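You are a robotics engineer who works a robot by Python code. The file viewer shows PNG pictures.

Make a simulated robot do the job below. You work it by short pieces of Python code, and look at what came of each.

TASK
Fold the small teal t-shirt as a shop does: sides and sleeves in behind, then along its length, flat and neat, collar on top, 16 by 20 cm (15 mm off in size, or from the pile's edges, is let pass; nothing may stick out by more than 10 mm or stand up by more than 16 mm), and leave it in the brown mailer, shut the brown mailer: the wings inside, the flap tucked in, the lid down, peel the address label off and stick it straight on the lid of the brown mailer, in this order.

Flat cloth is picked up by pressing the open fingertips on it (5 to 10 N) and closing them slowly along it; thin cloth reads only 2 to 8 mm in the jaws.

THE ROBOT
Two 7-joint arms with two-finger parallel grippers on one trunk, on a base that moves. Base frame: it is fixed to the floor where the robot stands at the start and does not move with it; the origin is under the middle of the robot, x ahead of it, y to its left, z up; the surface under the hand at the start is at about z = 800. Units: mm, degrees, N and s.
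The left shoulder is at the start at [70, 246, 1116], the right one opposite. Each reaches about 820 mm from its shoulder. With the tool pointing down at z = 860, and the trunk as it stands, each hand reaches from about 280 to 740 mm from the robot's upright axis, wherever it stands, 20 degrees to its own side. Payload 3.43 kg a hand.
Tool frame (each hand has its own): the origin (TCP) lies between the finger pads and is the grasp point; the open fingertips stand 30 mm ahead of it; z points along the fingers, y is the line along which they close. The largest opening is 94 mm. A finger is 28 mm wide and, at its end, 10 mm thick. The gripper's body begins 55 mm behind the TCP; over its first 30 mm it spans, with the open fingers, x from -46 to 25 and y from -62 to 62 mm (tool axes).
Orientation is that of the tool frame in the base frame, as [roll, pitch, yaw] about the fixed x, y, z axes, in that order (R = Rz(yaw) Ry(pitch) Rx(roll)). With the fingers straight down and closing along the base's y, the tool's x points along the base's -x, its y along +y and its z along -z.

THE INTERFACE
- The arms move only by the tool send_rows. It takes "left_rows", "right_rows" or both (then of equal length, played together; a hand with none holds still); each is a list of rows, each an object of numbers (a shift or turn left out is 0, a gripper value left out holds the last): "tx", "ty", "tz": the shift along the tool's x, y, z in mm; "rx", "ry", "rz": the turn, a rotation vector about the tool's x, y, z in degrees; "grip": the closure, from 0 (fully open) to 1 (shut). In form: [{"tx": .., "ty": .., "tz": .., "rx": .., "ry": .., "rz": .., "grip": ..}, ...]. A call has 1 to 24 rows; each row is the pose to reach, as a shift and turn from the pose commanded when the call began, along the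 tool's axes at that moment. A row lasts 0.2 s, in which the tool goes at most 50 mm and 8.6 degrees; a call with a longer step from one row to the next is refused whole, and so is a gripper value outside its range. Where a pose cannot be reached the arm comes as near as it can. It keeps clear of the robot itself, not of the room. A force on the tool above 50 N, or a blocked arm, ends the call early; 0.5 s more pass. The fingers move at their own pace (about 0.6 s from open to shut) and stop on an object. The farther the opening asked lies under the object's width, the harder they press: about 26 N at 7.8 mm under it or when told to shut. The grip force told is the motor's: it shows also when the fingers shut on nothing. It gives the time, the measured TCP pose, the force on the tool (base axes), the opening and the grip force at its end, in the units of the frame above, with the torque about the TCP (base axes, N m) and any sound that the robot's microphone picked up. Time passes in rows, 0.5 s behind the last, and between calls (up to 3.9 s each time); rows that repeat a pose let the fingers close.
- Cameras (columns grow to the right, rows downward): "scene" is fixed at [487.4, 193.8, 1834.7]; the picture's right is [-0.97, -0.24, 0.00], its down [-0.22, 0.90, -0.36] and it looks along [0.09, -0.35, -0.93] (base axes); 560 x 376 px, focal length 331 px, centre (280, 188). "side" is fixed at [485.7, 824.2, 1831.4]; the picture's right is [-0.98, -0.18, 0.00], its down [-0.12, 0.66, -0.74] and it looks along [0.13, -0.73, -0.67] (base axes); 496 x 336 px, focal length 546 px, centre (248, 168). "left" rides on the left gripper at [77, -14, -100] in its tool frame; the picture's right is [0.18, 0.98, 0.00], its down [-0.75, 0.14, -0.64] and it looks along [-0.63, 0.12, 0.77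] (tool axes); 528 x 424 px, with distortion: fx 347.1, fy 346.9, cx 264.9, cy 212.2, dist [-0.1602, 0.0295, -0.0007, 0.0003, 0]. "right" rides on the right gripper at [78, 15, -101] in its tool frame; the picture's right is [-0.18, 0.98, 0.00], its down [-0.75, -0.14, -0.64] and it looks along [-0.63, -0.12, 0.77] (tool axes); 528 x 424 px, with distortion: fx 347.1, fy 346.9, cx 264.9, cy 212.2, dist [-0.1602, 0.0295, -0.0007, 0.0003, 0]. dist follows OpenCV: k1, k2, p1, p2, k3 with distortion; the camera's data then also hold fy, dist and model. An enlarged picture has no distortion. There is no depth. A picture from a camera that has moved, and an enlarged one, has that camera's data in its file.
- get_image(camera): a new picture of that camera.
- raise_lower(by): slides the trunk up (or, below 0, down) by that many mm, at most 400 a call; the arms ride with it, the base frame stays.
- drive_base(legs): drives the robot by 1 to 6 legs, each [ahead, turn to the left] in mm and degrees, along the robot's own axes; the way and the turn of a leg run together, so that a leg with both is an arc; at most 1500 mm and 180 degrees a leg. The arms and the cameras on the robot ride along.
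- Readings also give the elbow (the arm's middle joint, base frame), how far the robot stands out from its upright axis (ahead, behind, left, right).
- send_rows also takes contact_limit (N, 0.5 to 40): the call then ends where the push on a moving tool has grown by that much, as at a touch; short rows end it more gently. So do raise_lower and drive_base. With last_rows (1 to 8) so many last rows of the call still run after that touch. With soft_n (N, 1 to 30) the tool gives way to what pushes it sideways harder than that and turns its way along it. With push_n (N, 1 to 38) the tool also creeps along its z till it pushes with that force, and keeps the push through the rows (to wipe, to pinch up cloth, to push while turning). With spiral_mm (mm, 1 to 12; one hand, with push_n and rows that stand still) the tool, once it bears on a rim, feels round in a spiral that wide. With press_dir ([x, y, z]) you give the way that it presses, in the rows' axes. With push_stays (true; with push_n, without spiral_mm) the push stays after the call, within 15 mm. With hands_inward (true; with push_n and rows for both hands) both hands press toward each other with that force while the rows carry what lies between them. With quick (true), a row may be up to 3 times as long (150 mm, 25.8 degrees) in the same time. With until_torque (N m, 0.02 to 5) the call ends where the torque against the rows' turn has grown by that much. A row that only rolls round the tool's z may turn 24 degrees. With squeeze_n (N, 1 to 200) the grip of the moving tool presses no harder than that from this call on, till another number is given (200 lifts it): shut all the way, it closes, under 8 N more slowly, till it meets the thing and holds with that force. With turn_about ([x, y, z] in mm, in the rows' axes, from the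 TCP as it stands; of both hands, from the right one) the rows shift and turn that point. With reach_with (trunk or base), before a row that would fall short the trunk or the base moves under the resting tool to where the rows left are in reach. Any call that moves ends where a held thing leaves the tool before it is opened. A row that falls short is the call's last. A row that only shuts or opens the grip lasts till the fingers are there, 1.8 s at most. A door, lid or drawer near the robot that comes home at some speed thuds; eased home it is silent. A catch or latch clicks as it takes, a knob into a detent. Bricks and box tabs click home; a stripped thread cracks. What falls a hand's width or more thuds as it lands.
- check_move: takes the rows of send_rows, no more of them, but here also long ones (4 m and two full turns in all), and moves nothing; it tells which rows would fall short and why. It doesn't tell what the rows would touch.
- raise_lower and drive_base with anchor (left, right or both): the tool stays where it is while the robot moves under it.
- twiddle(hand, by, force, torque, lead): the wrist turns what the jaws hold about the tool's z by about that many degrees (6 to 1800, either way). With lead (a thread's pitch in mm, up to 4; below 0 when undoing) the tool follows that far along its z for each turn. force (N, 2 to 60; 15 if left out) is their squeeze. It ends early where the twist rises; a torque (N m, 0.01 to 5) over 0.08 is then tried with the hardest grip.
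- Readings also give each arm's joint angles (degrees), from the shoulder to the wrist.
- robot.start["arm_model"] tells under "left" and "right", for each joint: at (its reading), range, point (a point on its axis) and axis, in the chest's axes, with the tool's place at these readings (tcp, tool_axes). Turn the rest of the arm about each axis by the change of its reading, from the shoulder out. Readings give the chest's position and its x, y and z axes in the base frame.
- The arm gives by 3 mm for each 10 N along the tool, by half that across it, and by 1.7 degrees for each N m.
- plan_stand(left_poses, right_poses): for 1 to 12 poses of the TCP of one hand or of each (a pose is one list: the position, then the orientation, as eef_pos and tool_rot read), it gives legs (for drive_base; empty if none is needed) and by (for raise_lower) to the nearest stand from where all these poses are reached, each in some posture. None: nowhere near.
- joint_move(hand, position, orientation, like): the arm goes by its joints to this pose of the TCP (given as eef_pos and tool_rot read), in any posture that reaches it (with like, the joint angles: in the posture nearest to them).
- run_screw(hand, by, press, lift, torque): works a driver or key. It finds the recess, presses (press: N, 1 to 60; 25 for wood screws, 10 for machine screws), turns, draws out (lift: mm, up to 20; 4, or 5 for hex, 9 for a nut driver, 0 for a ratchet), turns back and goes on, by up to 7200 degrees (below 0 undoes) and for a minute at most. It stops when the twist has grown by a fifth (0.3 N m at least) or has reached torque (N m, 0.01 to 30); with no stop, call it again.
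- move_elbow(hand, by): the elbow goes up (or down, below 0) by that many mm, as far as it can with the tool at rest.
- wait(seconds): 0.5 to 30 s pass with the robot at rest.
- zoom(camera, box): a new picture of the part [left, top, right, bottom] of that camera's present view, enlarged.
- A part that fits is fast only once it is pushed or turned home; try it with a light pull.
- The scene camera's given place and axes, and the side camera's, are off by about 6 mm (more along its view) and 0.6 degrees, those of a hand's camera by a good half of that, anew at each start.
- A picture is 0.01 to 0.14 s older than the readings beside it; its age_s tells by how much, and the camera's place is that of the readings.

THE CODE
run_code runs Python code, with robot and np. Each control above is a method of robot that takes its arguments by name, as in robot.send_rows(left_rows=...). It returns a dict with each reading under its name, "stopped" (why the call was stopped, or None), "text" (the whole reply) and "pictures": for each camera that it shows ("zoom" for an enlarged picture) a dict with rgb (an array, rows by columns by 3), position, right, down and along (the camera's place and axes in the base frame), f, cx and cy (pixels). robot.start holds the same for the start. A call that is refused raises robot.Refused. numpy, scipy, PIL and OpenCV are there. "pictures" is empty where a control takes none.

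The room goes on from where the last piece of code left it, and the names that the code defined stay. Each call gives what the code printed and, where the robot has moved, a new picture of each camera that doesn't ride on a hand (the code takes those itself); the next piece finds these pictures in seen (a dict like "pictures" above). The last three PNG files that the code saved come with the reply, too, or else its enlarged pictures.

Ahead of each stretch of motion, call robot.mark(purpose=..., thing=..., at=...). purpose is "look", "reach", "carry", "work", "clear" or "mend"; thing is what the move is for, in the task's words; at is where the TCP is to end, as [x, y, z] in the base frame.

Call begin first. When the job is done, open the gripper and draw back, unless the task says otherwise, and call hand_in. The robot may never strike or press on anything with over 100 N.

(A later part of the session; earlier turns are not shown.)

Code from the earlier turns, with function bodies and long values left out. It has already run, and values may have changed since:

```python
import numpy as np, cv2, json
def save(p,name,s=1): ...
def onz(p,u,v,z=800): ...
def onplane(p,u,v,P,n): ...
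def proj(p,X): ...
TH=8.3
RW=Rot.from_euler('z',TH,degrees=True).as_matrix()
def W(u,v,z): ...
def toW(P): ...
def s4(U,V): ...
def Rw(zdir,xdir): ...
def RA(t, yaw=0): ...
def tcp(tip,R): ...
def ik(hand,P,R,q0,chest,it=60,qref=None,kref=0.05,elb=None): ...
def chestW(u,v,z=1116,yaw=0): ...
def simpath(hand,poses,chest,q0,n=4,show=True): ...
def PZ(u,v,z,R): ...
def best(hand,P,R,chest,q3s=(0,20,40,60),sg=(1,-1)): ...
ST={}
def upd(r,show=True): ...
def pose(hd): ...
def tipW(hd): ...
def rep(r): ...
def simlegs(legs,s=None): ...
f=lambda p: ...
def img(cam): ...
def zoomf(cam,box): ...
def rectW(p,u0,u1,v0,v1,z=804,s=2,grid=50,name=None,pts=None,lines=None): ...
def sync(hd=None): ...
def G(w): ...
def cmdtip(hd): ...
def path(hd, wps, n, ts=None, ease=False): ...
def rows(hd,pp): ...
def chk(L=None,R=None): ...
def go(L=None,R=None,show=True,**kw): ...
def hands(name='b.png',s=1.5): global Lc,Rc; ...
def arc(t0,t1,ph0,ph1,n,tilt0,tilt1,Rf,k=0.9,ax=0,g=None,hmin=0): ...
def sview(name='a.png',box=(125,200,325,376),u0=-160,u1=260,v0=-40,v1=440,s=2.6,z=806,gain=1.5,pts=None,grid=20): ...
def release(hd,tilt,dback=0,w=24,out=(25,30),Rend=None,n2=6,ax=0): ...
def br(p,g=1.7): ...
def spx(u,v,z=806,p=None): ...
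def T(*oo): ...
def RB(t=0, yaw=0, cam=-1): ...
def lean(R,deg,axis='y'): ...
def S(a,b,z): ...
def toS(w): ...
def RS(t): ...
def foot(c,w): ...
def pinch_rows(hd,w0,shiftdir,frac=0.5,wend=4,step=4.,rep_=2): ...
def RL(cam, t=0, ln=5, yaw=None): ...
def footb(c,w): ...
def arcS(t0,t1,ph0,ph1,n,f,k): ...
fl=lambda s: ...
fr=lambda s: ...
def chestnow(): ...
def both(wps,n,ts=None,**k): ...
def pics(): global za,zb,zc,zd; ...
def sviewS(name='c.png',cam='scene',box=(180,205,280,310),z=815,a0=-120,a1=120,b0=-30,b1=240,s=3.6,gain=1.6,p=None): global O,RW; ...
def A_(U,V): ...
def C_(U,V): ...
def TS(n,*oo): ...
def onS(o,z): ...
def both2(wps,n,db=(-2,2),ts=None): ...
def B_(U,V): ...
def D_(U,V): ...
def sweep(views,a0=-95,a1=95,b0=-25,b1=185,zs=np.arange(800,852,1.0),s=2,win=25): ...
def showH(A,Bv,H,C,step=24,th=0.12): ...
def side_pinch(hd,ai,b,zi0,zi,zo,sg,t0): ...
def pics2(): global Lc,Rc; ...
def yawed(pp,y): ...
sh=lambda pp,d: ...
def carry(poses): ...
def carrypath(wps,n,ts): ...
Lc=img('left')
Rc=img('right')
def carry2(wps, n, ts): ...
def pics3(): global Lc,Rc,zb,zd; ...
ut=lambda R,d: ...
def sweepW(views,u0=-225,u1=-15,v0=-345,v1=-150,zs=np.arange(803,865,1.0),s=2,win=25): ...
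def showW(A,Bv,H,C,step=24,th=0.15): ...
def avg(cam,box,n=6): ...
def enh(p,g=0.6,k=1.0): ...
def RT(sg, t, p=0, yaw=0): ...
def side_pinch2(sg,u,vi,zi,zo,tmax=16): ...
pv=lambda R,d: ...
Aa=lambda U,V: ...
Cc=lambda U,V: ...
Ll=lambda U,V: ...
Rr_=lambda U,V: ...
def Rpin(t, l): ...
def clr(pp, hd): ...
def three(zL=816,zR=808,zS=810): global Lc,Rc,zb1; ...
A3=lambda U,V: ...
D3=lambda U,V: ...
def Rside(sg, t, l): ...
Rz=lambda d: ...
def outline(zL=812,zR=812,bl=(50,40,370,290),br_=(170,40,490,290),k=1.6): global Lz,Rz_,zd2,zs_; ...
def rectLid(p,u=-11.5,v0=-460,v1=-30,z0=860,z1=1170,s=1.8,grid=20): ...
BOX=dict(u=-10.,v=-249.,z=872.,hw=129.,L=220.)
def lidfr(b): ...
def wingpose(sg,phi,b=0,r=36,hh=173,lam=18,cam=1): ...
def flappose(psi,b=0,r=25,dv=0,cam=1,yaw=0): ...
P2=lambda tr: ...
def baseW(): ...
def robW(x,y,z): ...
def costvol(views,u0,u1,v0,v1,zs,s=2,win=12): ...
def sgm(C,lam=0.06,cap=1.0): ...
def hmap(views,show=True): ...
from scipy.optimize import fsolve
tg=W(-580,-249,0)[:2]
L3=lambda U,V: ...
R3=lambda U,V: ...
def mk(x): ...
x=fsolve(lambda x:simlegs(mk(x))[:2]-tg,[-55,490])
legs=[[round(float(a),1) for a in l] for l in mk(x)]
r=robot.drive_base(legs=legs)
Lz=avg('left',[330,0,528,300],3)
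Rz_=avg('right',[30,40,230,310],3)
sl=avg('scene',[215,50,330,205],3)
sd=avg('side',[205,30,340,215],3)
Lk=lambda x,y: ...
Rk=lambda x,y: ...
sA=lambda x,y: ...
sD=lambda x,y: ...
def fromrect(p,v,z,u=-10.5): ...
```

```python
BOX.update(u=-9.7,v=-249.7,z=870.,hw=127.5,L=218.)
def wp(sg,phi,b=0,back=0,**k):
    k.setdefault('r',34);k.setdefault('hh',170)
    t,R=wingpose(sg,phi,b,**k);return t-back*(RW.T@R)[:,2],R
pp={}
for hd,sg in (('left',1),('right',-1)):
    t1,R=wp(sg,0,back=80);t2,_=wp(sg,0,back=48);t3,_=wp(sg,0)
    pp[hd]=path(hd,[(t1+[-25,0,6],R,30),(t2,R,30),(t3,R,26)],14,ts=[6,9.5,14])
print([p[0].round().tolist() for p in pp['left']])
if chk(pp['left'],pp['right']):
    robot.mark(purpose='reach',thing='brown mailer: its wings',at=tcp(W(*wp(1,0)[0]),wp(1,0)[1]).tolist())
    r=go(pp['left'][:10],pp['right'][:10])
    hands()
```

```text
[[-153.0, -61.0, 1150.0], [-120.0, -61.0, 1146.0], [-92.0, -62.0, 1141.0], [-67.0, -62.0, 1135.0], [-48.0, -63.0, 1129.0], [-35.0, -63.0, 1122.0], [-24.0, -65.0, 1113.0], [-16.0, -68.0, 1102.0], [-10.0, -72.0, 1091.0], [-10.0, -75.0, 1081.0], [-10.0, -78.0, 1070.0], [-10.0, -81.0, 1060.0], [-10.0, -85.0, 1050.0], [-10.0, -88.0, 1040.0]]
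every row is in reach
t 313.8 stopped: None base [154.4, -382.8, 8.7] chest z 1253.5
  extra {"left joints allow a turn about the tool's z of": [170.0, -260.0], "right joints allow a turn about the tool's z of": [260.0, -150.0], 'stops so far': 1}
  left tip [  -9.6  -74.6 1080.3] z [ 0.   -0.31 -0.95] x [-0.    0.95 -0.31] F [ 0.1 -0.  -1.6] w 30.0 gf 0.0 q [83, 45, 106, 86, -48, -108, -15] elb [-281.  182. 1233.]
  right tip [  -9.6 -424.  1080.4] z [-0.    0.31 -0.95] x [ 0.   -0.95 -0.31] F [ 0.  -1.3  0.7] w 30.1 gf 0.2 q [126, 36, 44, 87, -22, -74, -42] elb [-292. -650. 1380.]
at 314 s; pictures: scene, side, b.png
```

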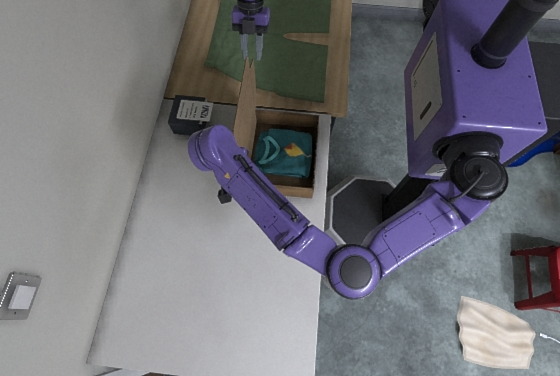

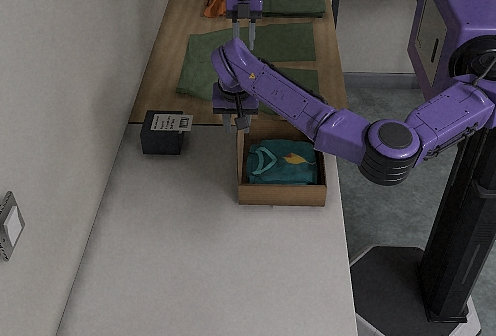

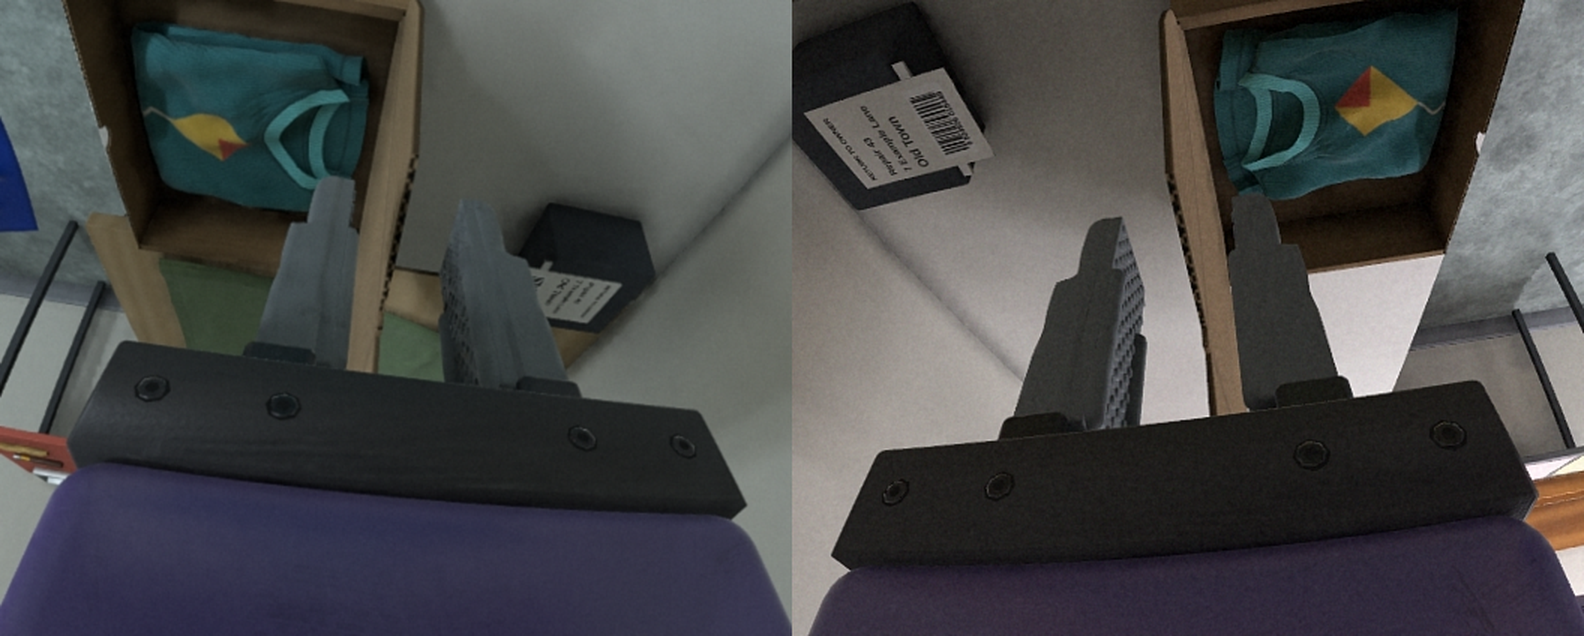

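```python
LabR=avg('right',[0,0,160,150],4);LabL=avg('left',[330,120,450,240],4)
Lp=pp['left'][10:];Rp=pp['right'][10:]
Lp=[(a,b,G(w)) for (a,b,c),w in zip(Lp,(28,24,18,12))]+[(Lp[-1][0],Lp[-1][1],G(6))]*3
Rp=[(a,b,G(w)) for (a,b,c),w in zip(Rp,(28,24,18,12))]+[(Rp[-1][0],Rp[-1][1],G(6))]*3
r=go(Lp,Rp)
F0={hd:(np.array(ST[hd+'_ft_force']),np.array(ST[hd+'_wrist_torque'])) for hd in('left','right')};print(F0)
hands()
save(np.hstack([enh(LabR,0.8,1.8),enh(LabL,0.8,1.8)]),'a.png',1.5)
ph=np.linspace(0,120,17)[1:]
Lw=[(*wp(1,p),None) for p in ph];Rw_=[(*wp(-1,p),None) for p in ph]
chk(Lw,Rw_)
```

```text
t 315.8 stopped: None base [154.4, -382.8, 8.7] chest z 1253.6
  extra {'left_mean force': [-0.05, -0.35, -0.44], 'right_mean force': [0.24, -1.05, 0.79], "left joints allow a turn about the tool's z of": [170.0, -260.0], "right joints allow a turn about the tool's z of": [270.0, -150.0], 'stops so far': 1}
  left tip [  -9.8  -87.6 1040.1] z [-0.   -0.31 -0.95] x [-0.    0.95 -0.31] F [-0.4 -0.  -0.2] w 7.4 gf 3.1 q [79, 44, 104, 86, -53, -102, -17] elb [-280.  177. 1219.]
  right tip [  -9.7 -411.  1039.8] z [-0.    0.31 -0.95] x [ 0.   -0.95 -0.31] F [ 0.  -1.3  0.8] w 7.4 gf 3.6 q [121, 35, 45, 87, -26, -69, -43] elb [-278. -644. 1363.]
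{'left': (array([-0.4, -0.1, -0.2]), array([ 0.03, -0.03,  0.  ])), 'right': (array([ 0.2, -1.3,  0.8]), array([ 0.12,  0.01, -0.01]))}
every row is in reach
at 316 s; pictures: scene, side, b.png, a.png
```

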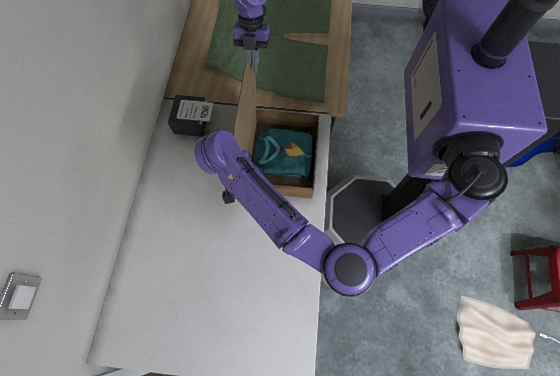

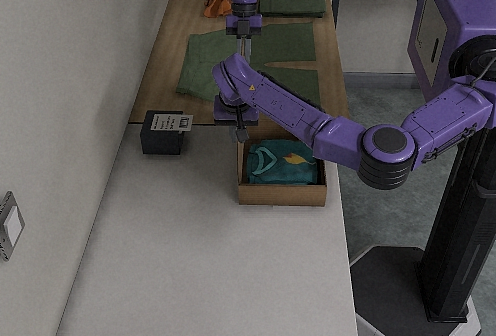

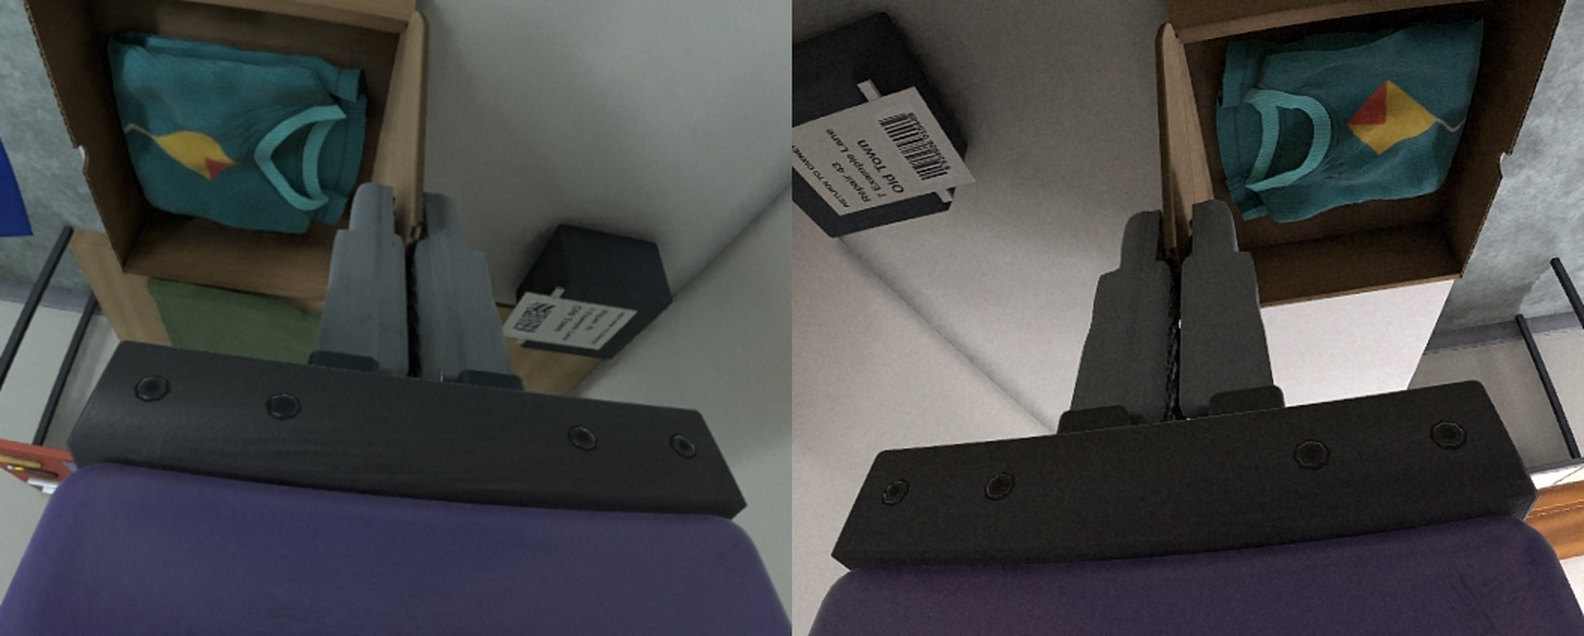

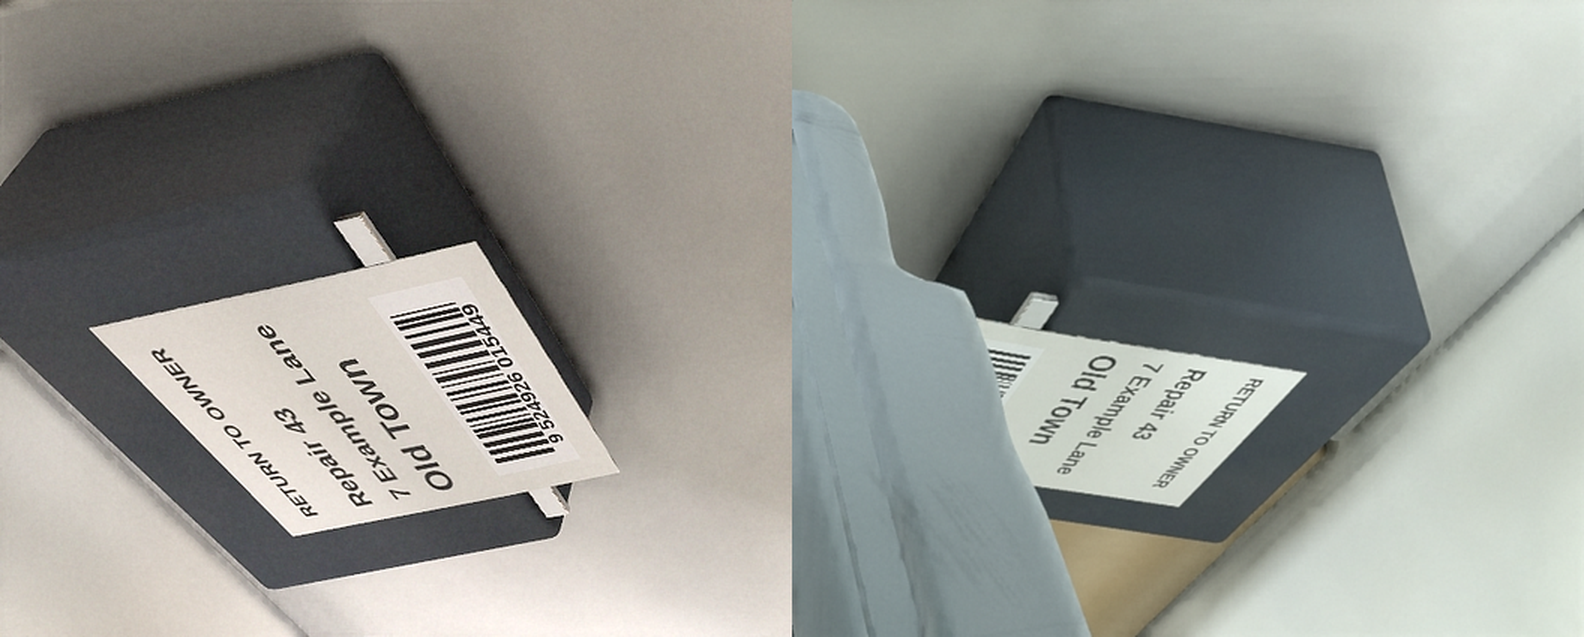

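```python
robot.mark(purpose='work',thing='brown mailer: fold the wings in',at=tcp(W(*wp(1,120)[0]),wp(1,120)[1]).tolist())
r=go(Lw[:9],Rw_[:9])
def dF():
    for hd in('left','right'): print(hd,'dF',((np.array(ST[hd+'_ft_force'])-F0[hd][0])@RW).round(1),'dT',((np.array(ST[hd+'_wrist_torque'])-F0[hd][1])@RW).round(2))
dF()
def picsB():
    global Lc,Rc,sl,sd
    Lc=img('left');Rc=img('right');save(np.hstack([br(Lc,1.6),br(Rc,1.6)]),'b.png',1.5)
    sl=zoomf('scene',[205,50,345,215]);sd=zoomf('side',[195,30,350,220])
    save(np.hstack([br(sl,1.6)[:,110:450],np.pad(br(sd,1.6)[:,90:410],((0,40),(0,0),(0,0)))]),'a.png',2.3)
picsB()
```

```text
t 318.2 stopped: None base [154.3, -382.8, 8.7] chest z 1252.2
  extra {"left joints allow a turn about the tool's z of": [240.0, -110.0], "right joints allow a turn about the tool's z of": [180.0, -230.0], 'stops so far': 1}
  left tip [ -40.9 -107.4 1040.2] z [ 0.29 -0.11 -0.95] x [-0.88  0.36 -0.31] F [1.2 3.5 0.4] w 7.4 gf 4.5 q [86, 49, 94, 110, -76, -93, 67] elb [-293.  195. 1241.]
  right tip [ -41.3 -391.4 1039.9] z [ 0.29  0.12 -0.95] x [-0.88 -0.36 -0.31] F [-0.3 -4.4  0. ] w 7.3 gf 5.2 q [146, 13, 20, 110, -32, -30, 27] elb [-320. -548. 1472.]
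left dF [1.6 3.5 0.6] dT [0.03 0.28 0.  ]
right dF [-0.3 -3.1 -0.8] dT [ 0.05 -0.02  0.09]
at 318 s; pictures: scene, side, b.png, a.png
```

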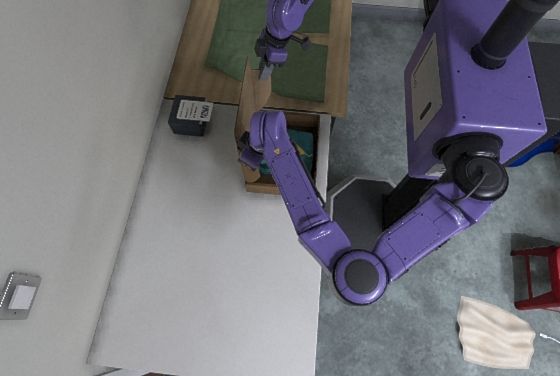

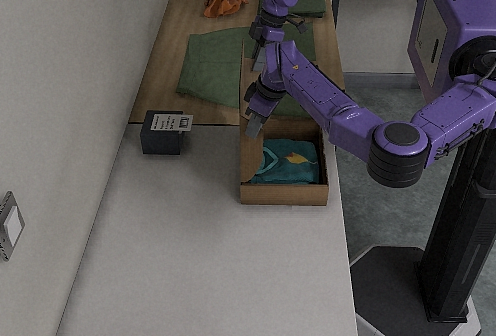

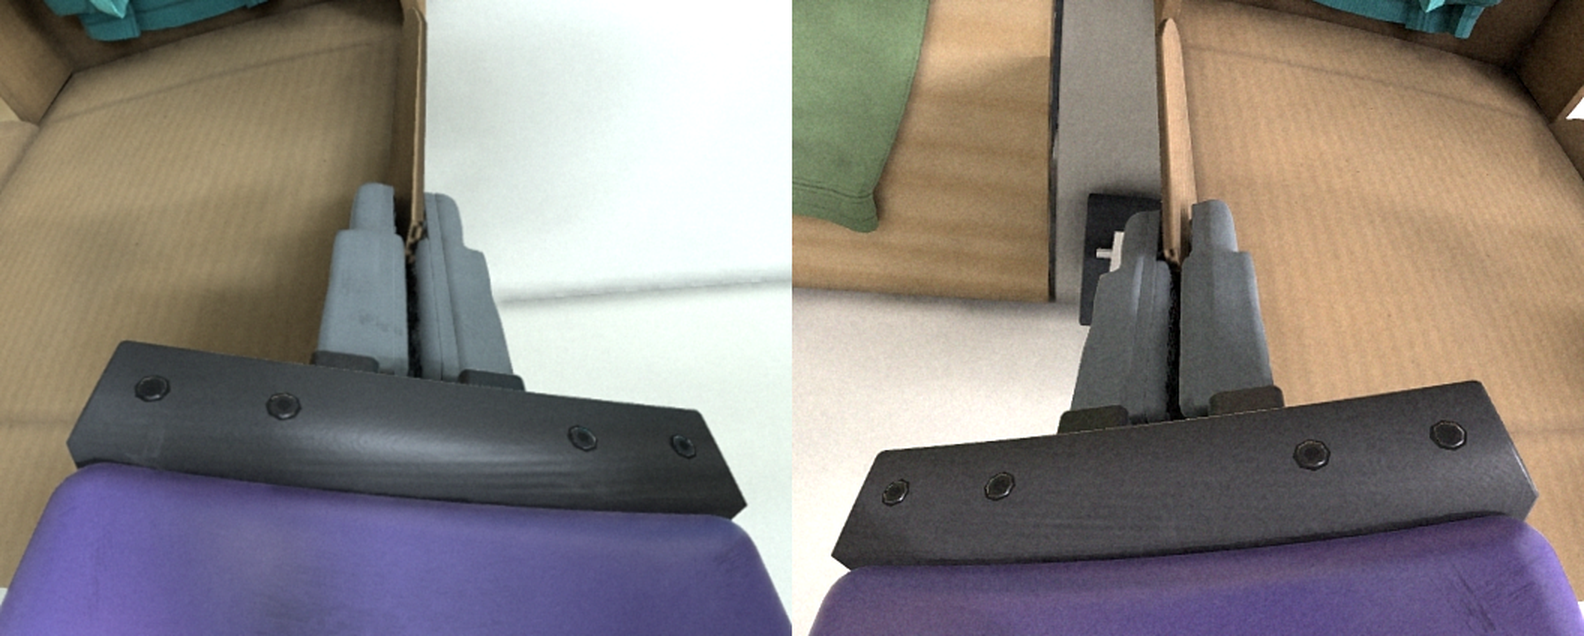

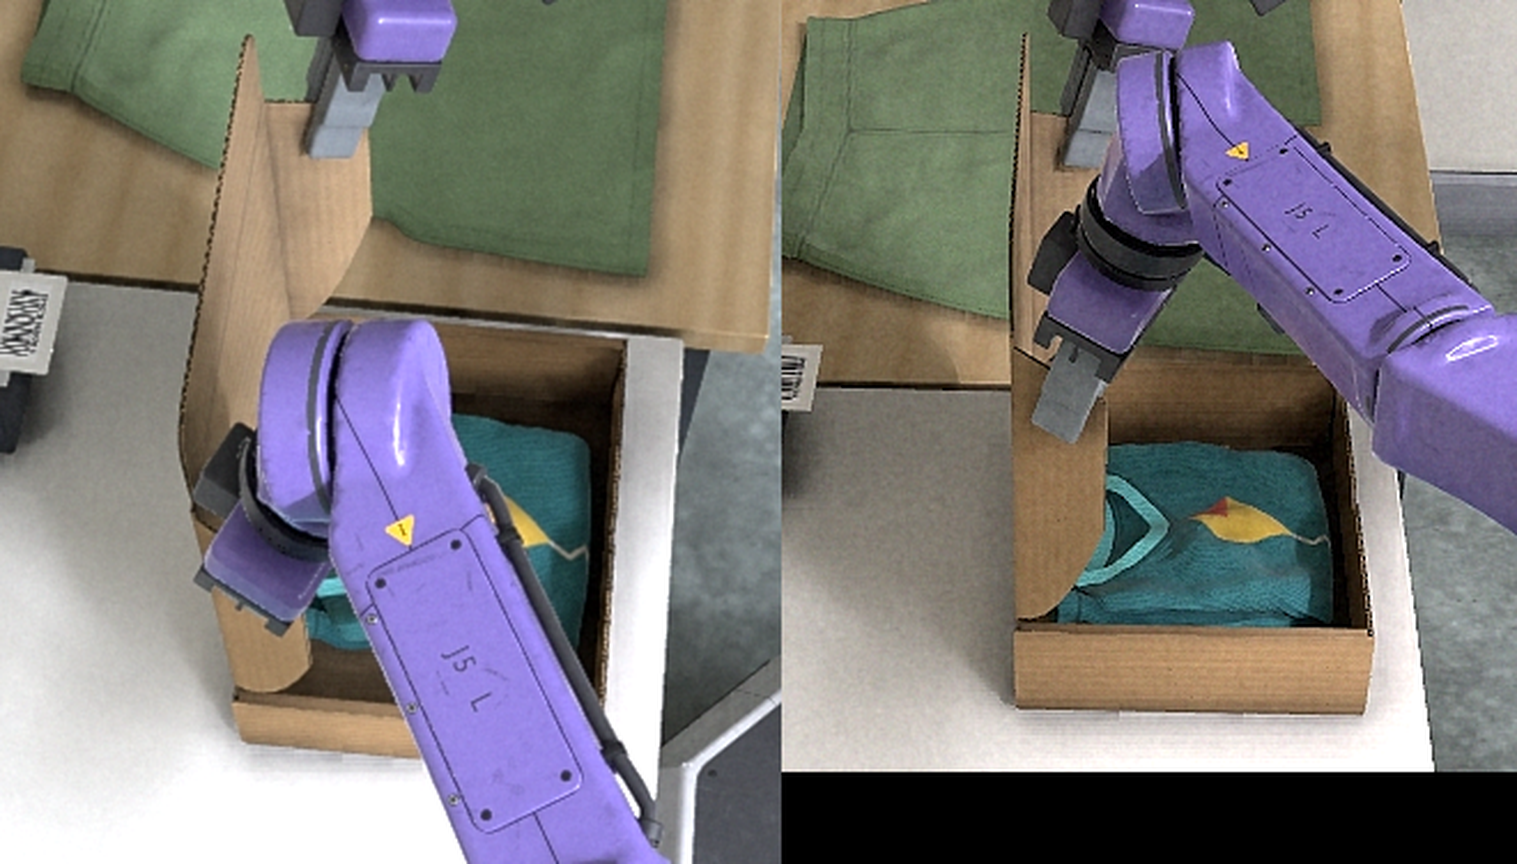

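```python
sA=lambda x,y:(sl,x/2.3+110,y/2.3);sD=lambda x,y:(sd,(x-782)/2.3+90,y/2.3)
print('left outer rear top',toW(onz(*sD(1015,630),871.5)).round(1),toW(onz(*sA(234,703),871.5)).round(1),'front',toW(onz(*sD(1372,637),871.5)).round(1),'right front',toW(onz(*sA(628,340),871.5)).round(1))
print('flap top right');T(sA(250,36),sD(1027,35))
BOX['u']=-12.5
ph=np.linspace(67.5,122,9)[1:]
Lw=[(*wp(1,p),None) for p in ph];Rw_=[(*wp(-1,p),None) for p in ph]
if chk(Lw,Rw_):
    r=go(Lw,Rw_);dF();picsB()
```

```text
left outer rear top [ -13.3 -109.4  871.5] [ -14.9 -108.3  871.5] front [-235.8 -111.1  871.5] right front [-234.7 -392.1  871.5]
flap top right
[ -11.2 -365.8 1144.1] [0.3, 0.3]
every row is in reach
t 320.4 stopped: None base [154.4, -382.8, 8.7] chest z 1254.0
  extra {"left joints allow a turn about the tool's z of": [330.0, -40.0], "right joints allow a turn about the tool's z of": [0.0, -300.0], 'stops so far': 1}
  left tip [ -41.  -138.1 1039.8] z [ 0.27  0.17 -0.95] x [-0.8  -0.51 -0.32] F [1.8 6.6 0.2] w 7.6 gf 4.6 q [96, 32, 82, 102, -70, -107, 137] elb [-246.  127. 1277.]
  right tip [ -41.8 -361.3 1039.6] z [ 0.26 -0.17 -0.95] x [-0.8   0.51 -0.31] F [ 0.7 -8.9 -0.1] w 7.4 gf 5.7 q [148, -16, 17, 102, -10, -40, 82] elb [-334. -409. 1474.]
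left dF [2.2 6.7 0.4] dT [-0.05  0.24  0.15]
right dF [ 0.7 -7.6 -0.9] dT [ 0.15  0.04 -0.05]
at 320 s; pictures: scene, side, b.png, a.png
```

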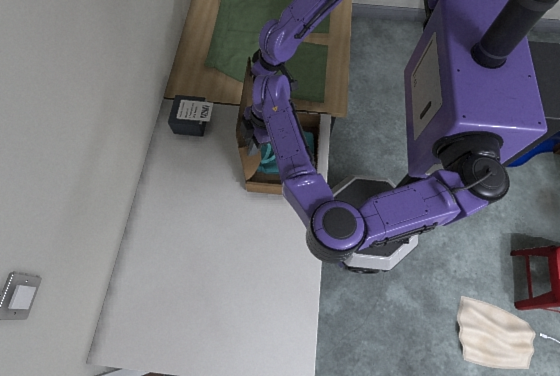

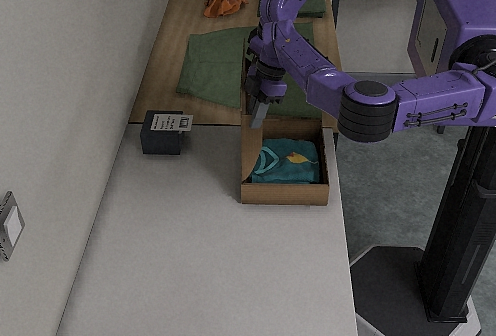

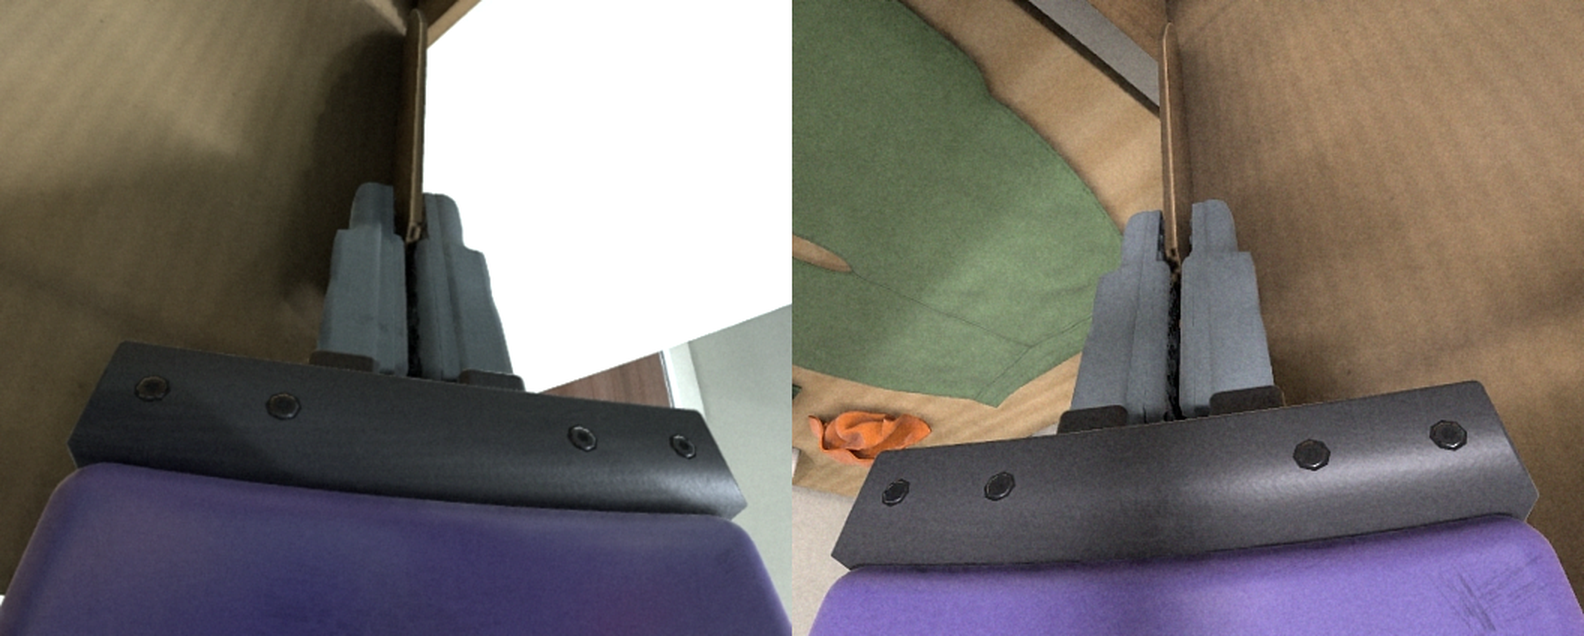

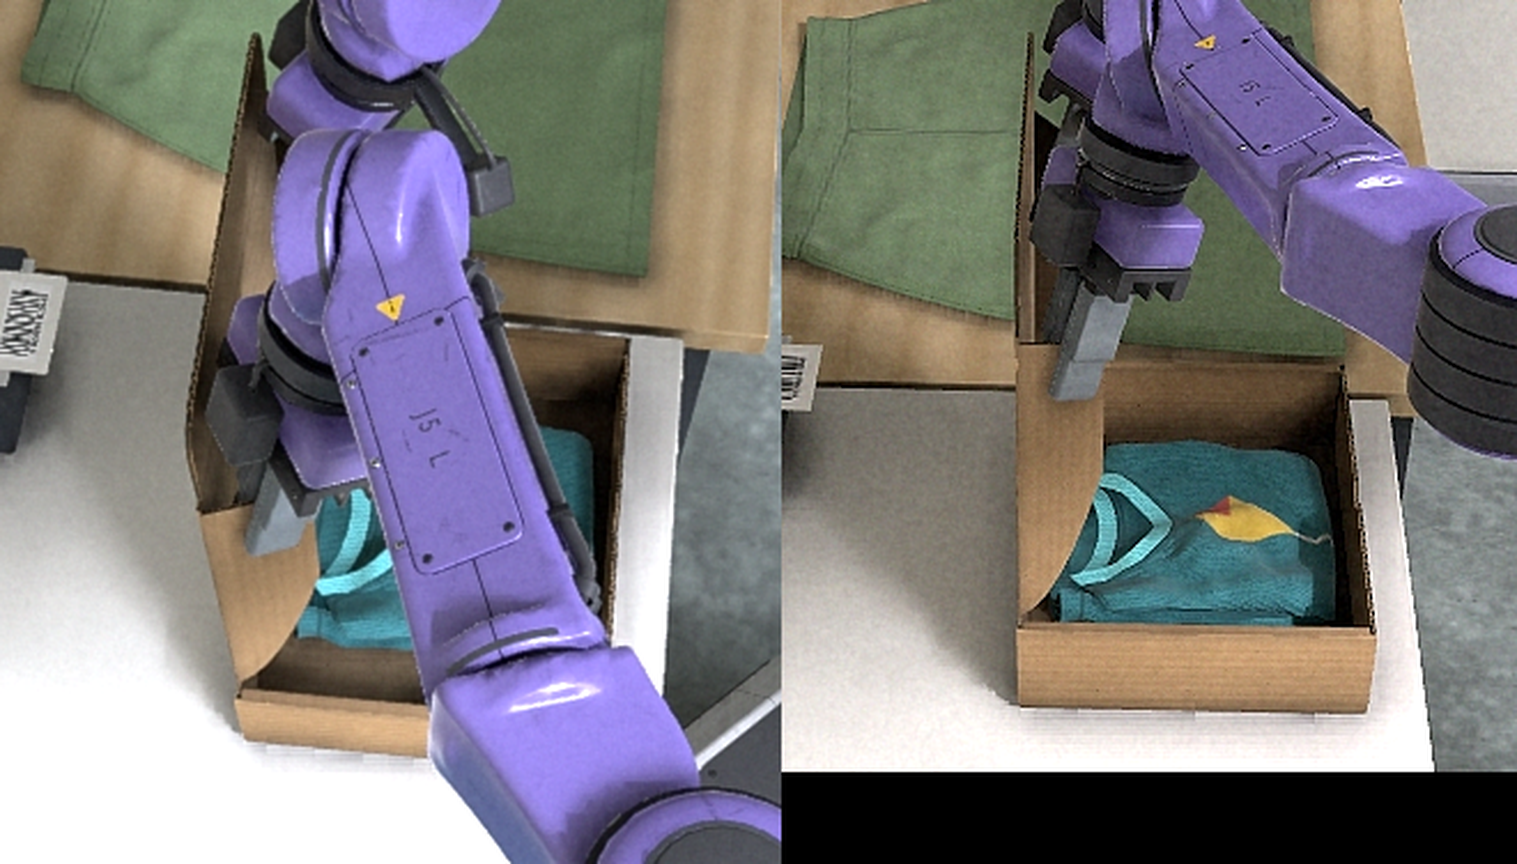

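```python
BOX['u']=-13.5
ph=[117,111,105,100,100]
Lw=[(*wp(1,p),None) for p in ph];Rw_=[(*wp(-1,p),None) for p in ph]
if chk(Lw,Rw_):
    r=go(Lw,Rw_);dF();picsB()
```

```text
every row is in reach
t 321.7 stopped: None base [154.4, -382.8, 8.7] chest z 1253.1
  extra {"left joints allow a turn about the tool's z of": [290.0, -60.0], "right joints allow a turn about the tool's z of": [70.0, -280.0], 'stops so far': 1}
  left tip [ -46.7 -126.6 1039.8] z [ 0.31  0.05 -0.95] x [-0.93 -0.18 -0.31] F [1.  2.6 0.2] w 7.4 gf 4.1 q [92, 40, 87, 109, -75, -102, 112] elb [-266.  162. 1260.]
  right tip [ -47.5 -372.2 1039.8] z [ 0.31 -0.06 -0.95] x [-0.93  0.17 -0.31] F [ 0.3 -4.7 -0.3] w 7.3 gf 5.4 q [149, -4, 20, 109, -26, -32, 66] elb [-330. -464. 1485.]
left dF [1.4 2.6 0.4] dT [0.07 0.21 0.16]
right dF [ 0.3 -3.4 -1.1] dT [ 0.    0.09 -0.08]
at 322 s; pictures: scene, side, b.png, a.png
```

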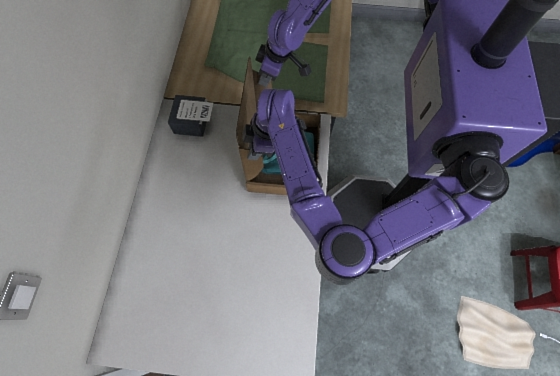

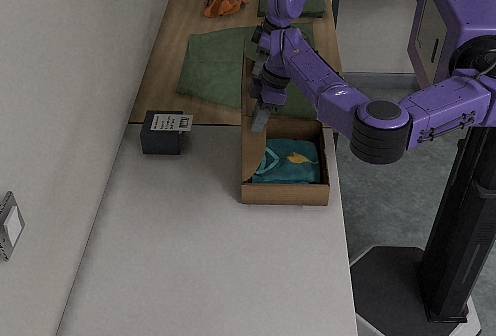

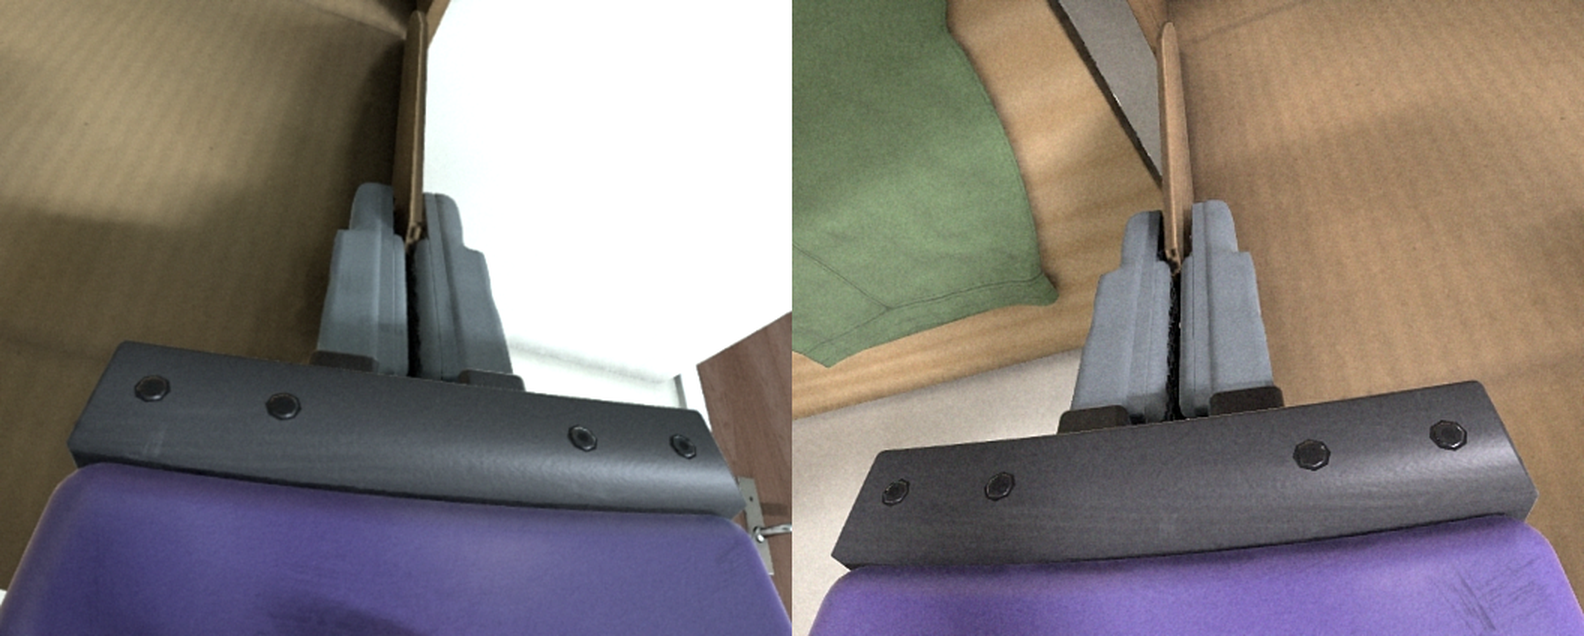

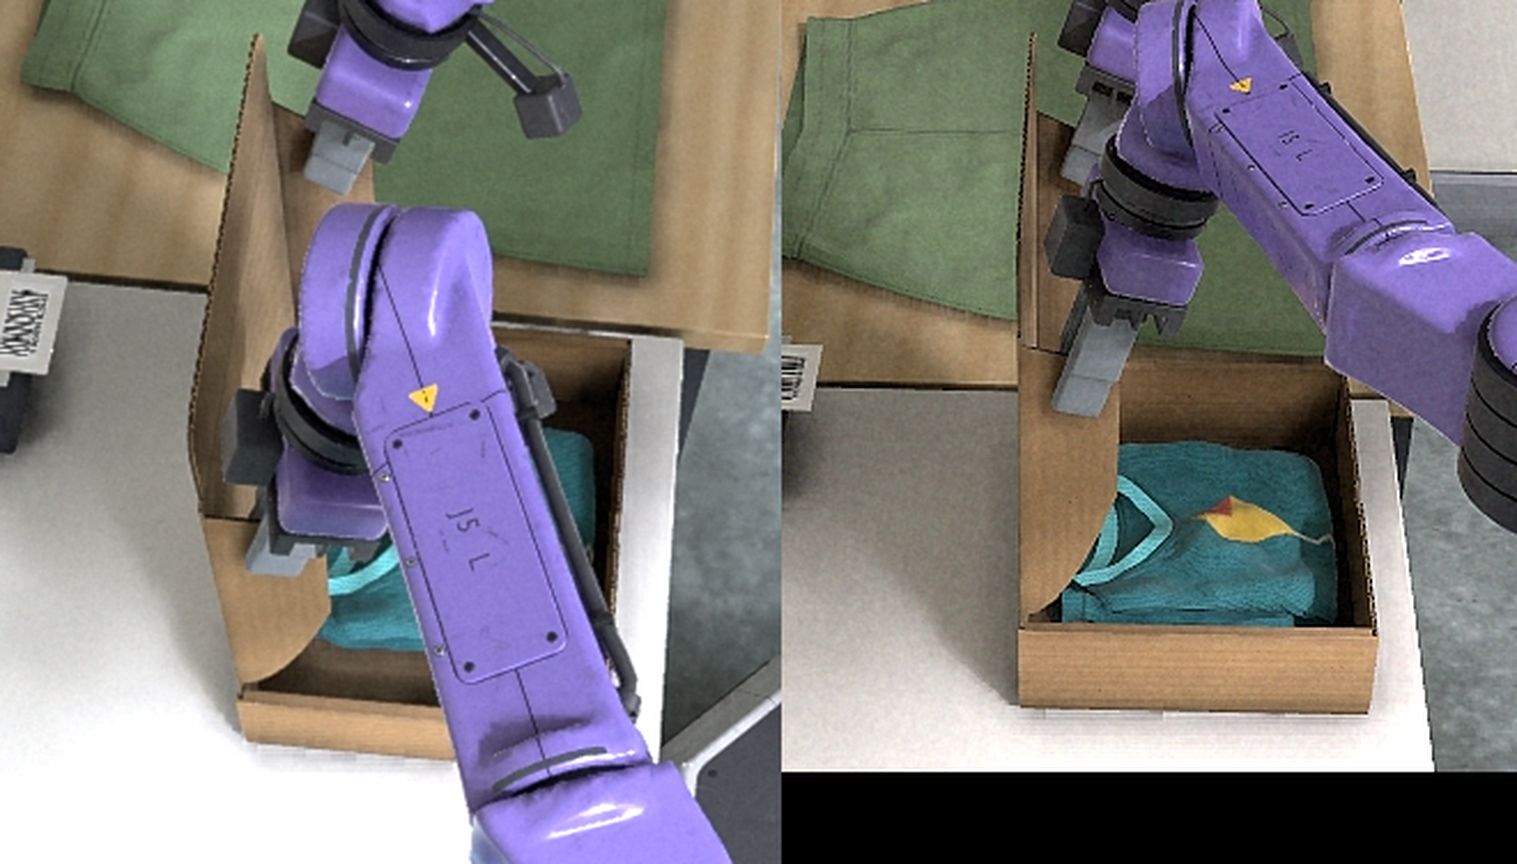

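```python
Lw=[(*wp(1,98),G(w)) for w in(14,22,28,28)];Rw_=[(*wp(-1,98),G(w)) for w in(14,22,28,28)]
r=go(Lw,Rw_);dF();picsB()
```

```text
t 322.5 stopped: None base [154.4, -382.8, 8.7] chest z 1253.1
  extra {'left_mean force': [1.11, 0.44, -0.83], 'right_mean force': [0.39, -1.74, 0.24], "left joints allow a turn about the tool's z of": [280.0, -60.0], "right joints allow a turn about the tool's z of": [80.0, -270.0], 'stops so far': 1}
  left tip [ -46.7 -126.5 1040.2] z [ 0.31  0.04 -0.95] x [-0.94 -0.13 -0.31] F [ 1.3  0.2 -1.5] w 27.9 gf 0.4 q [92, 41, 87, 109, -76, -101, 109] elb [-267.  164. 1260.]
  right tip [ -47.  -372.6 1039.8] z [ 0.3  -0.04 -0.95] x [-0.94  0.13 -0.31] F [ 0.2 -1.6 -0.1] w 28.7 gf 0.7 q [148, -2, 20, 109, -27, -33, 64] elb [-328. -473. 1484.]
left dF [ 1.8  0.2 -1.3] dT [0.08 0.19 0.08]
right dF [ 0.2 -0.3 -0.9] dT [-0.02  0.03  0.02]
at 323 s; pictures: scene, side, b.png, a.png
```

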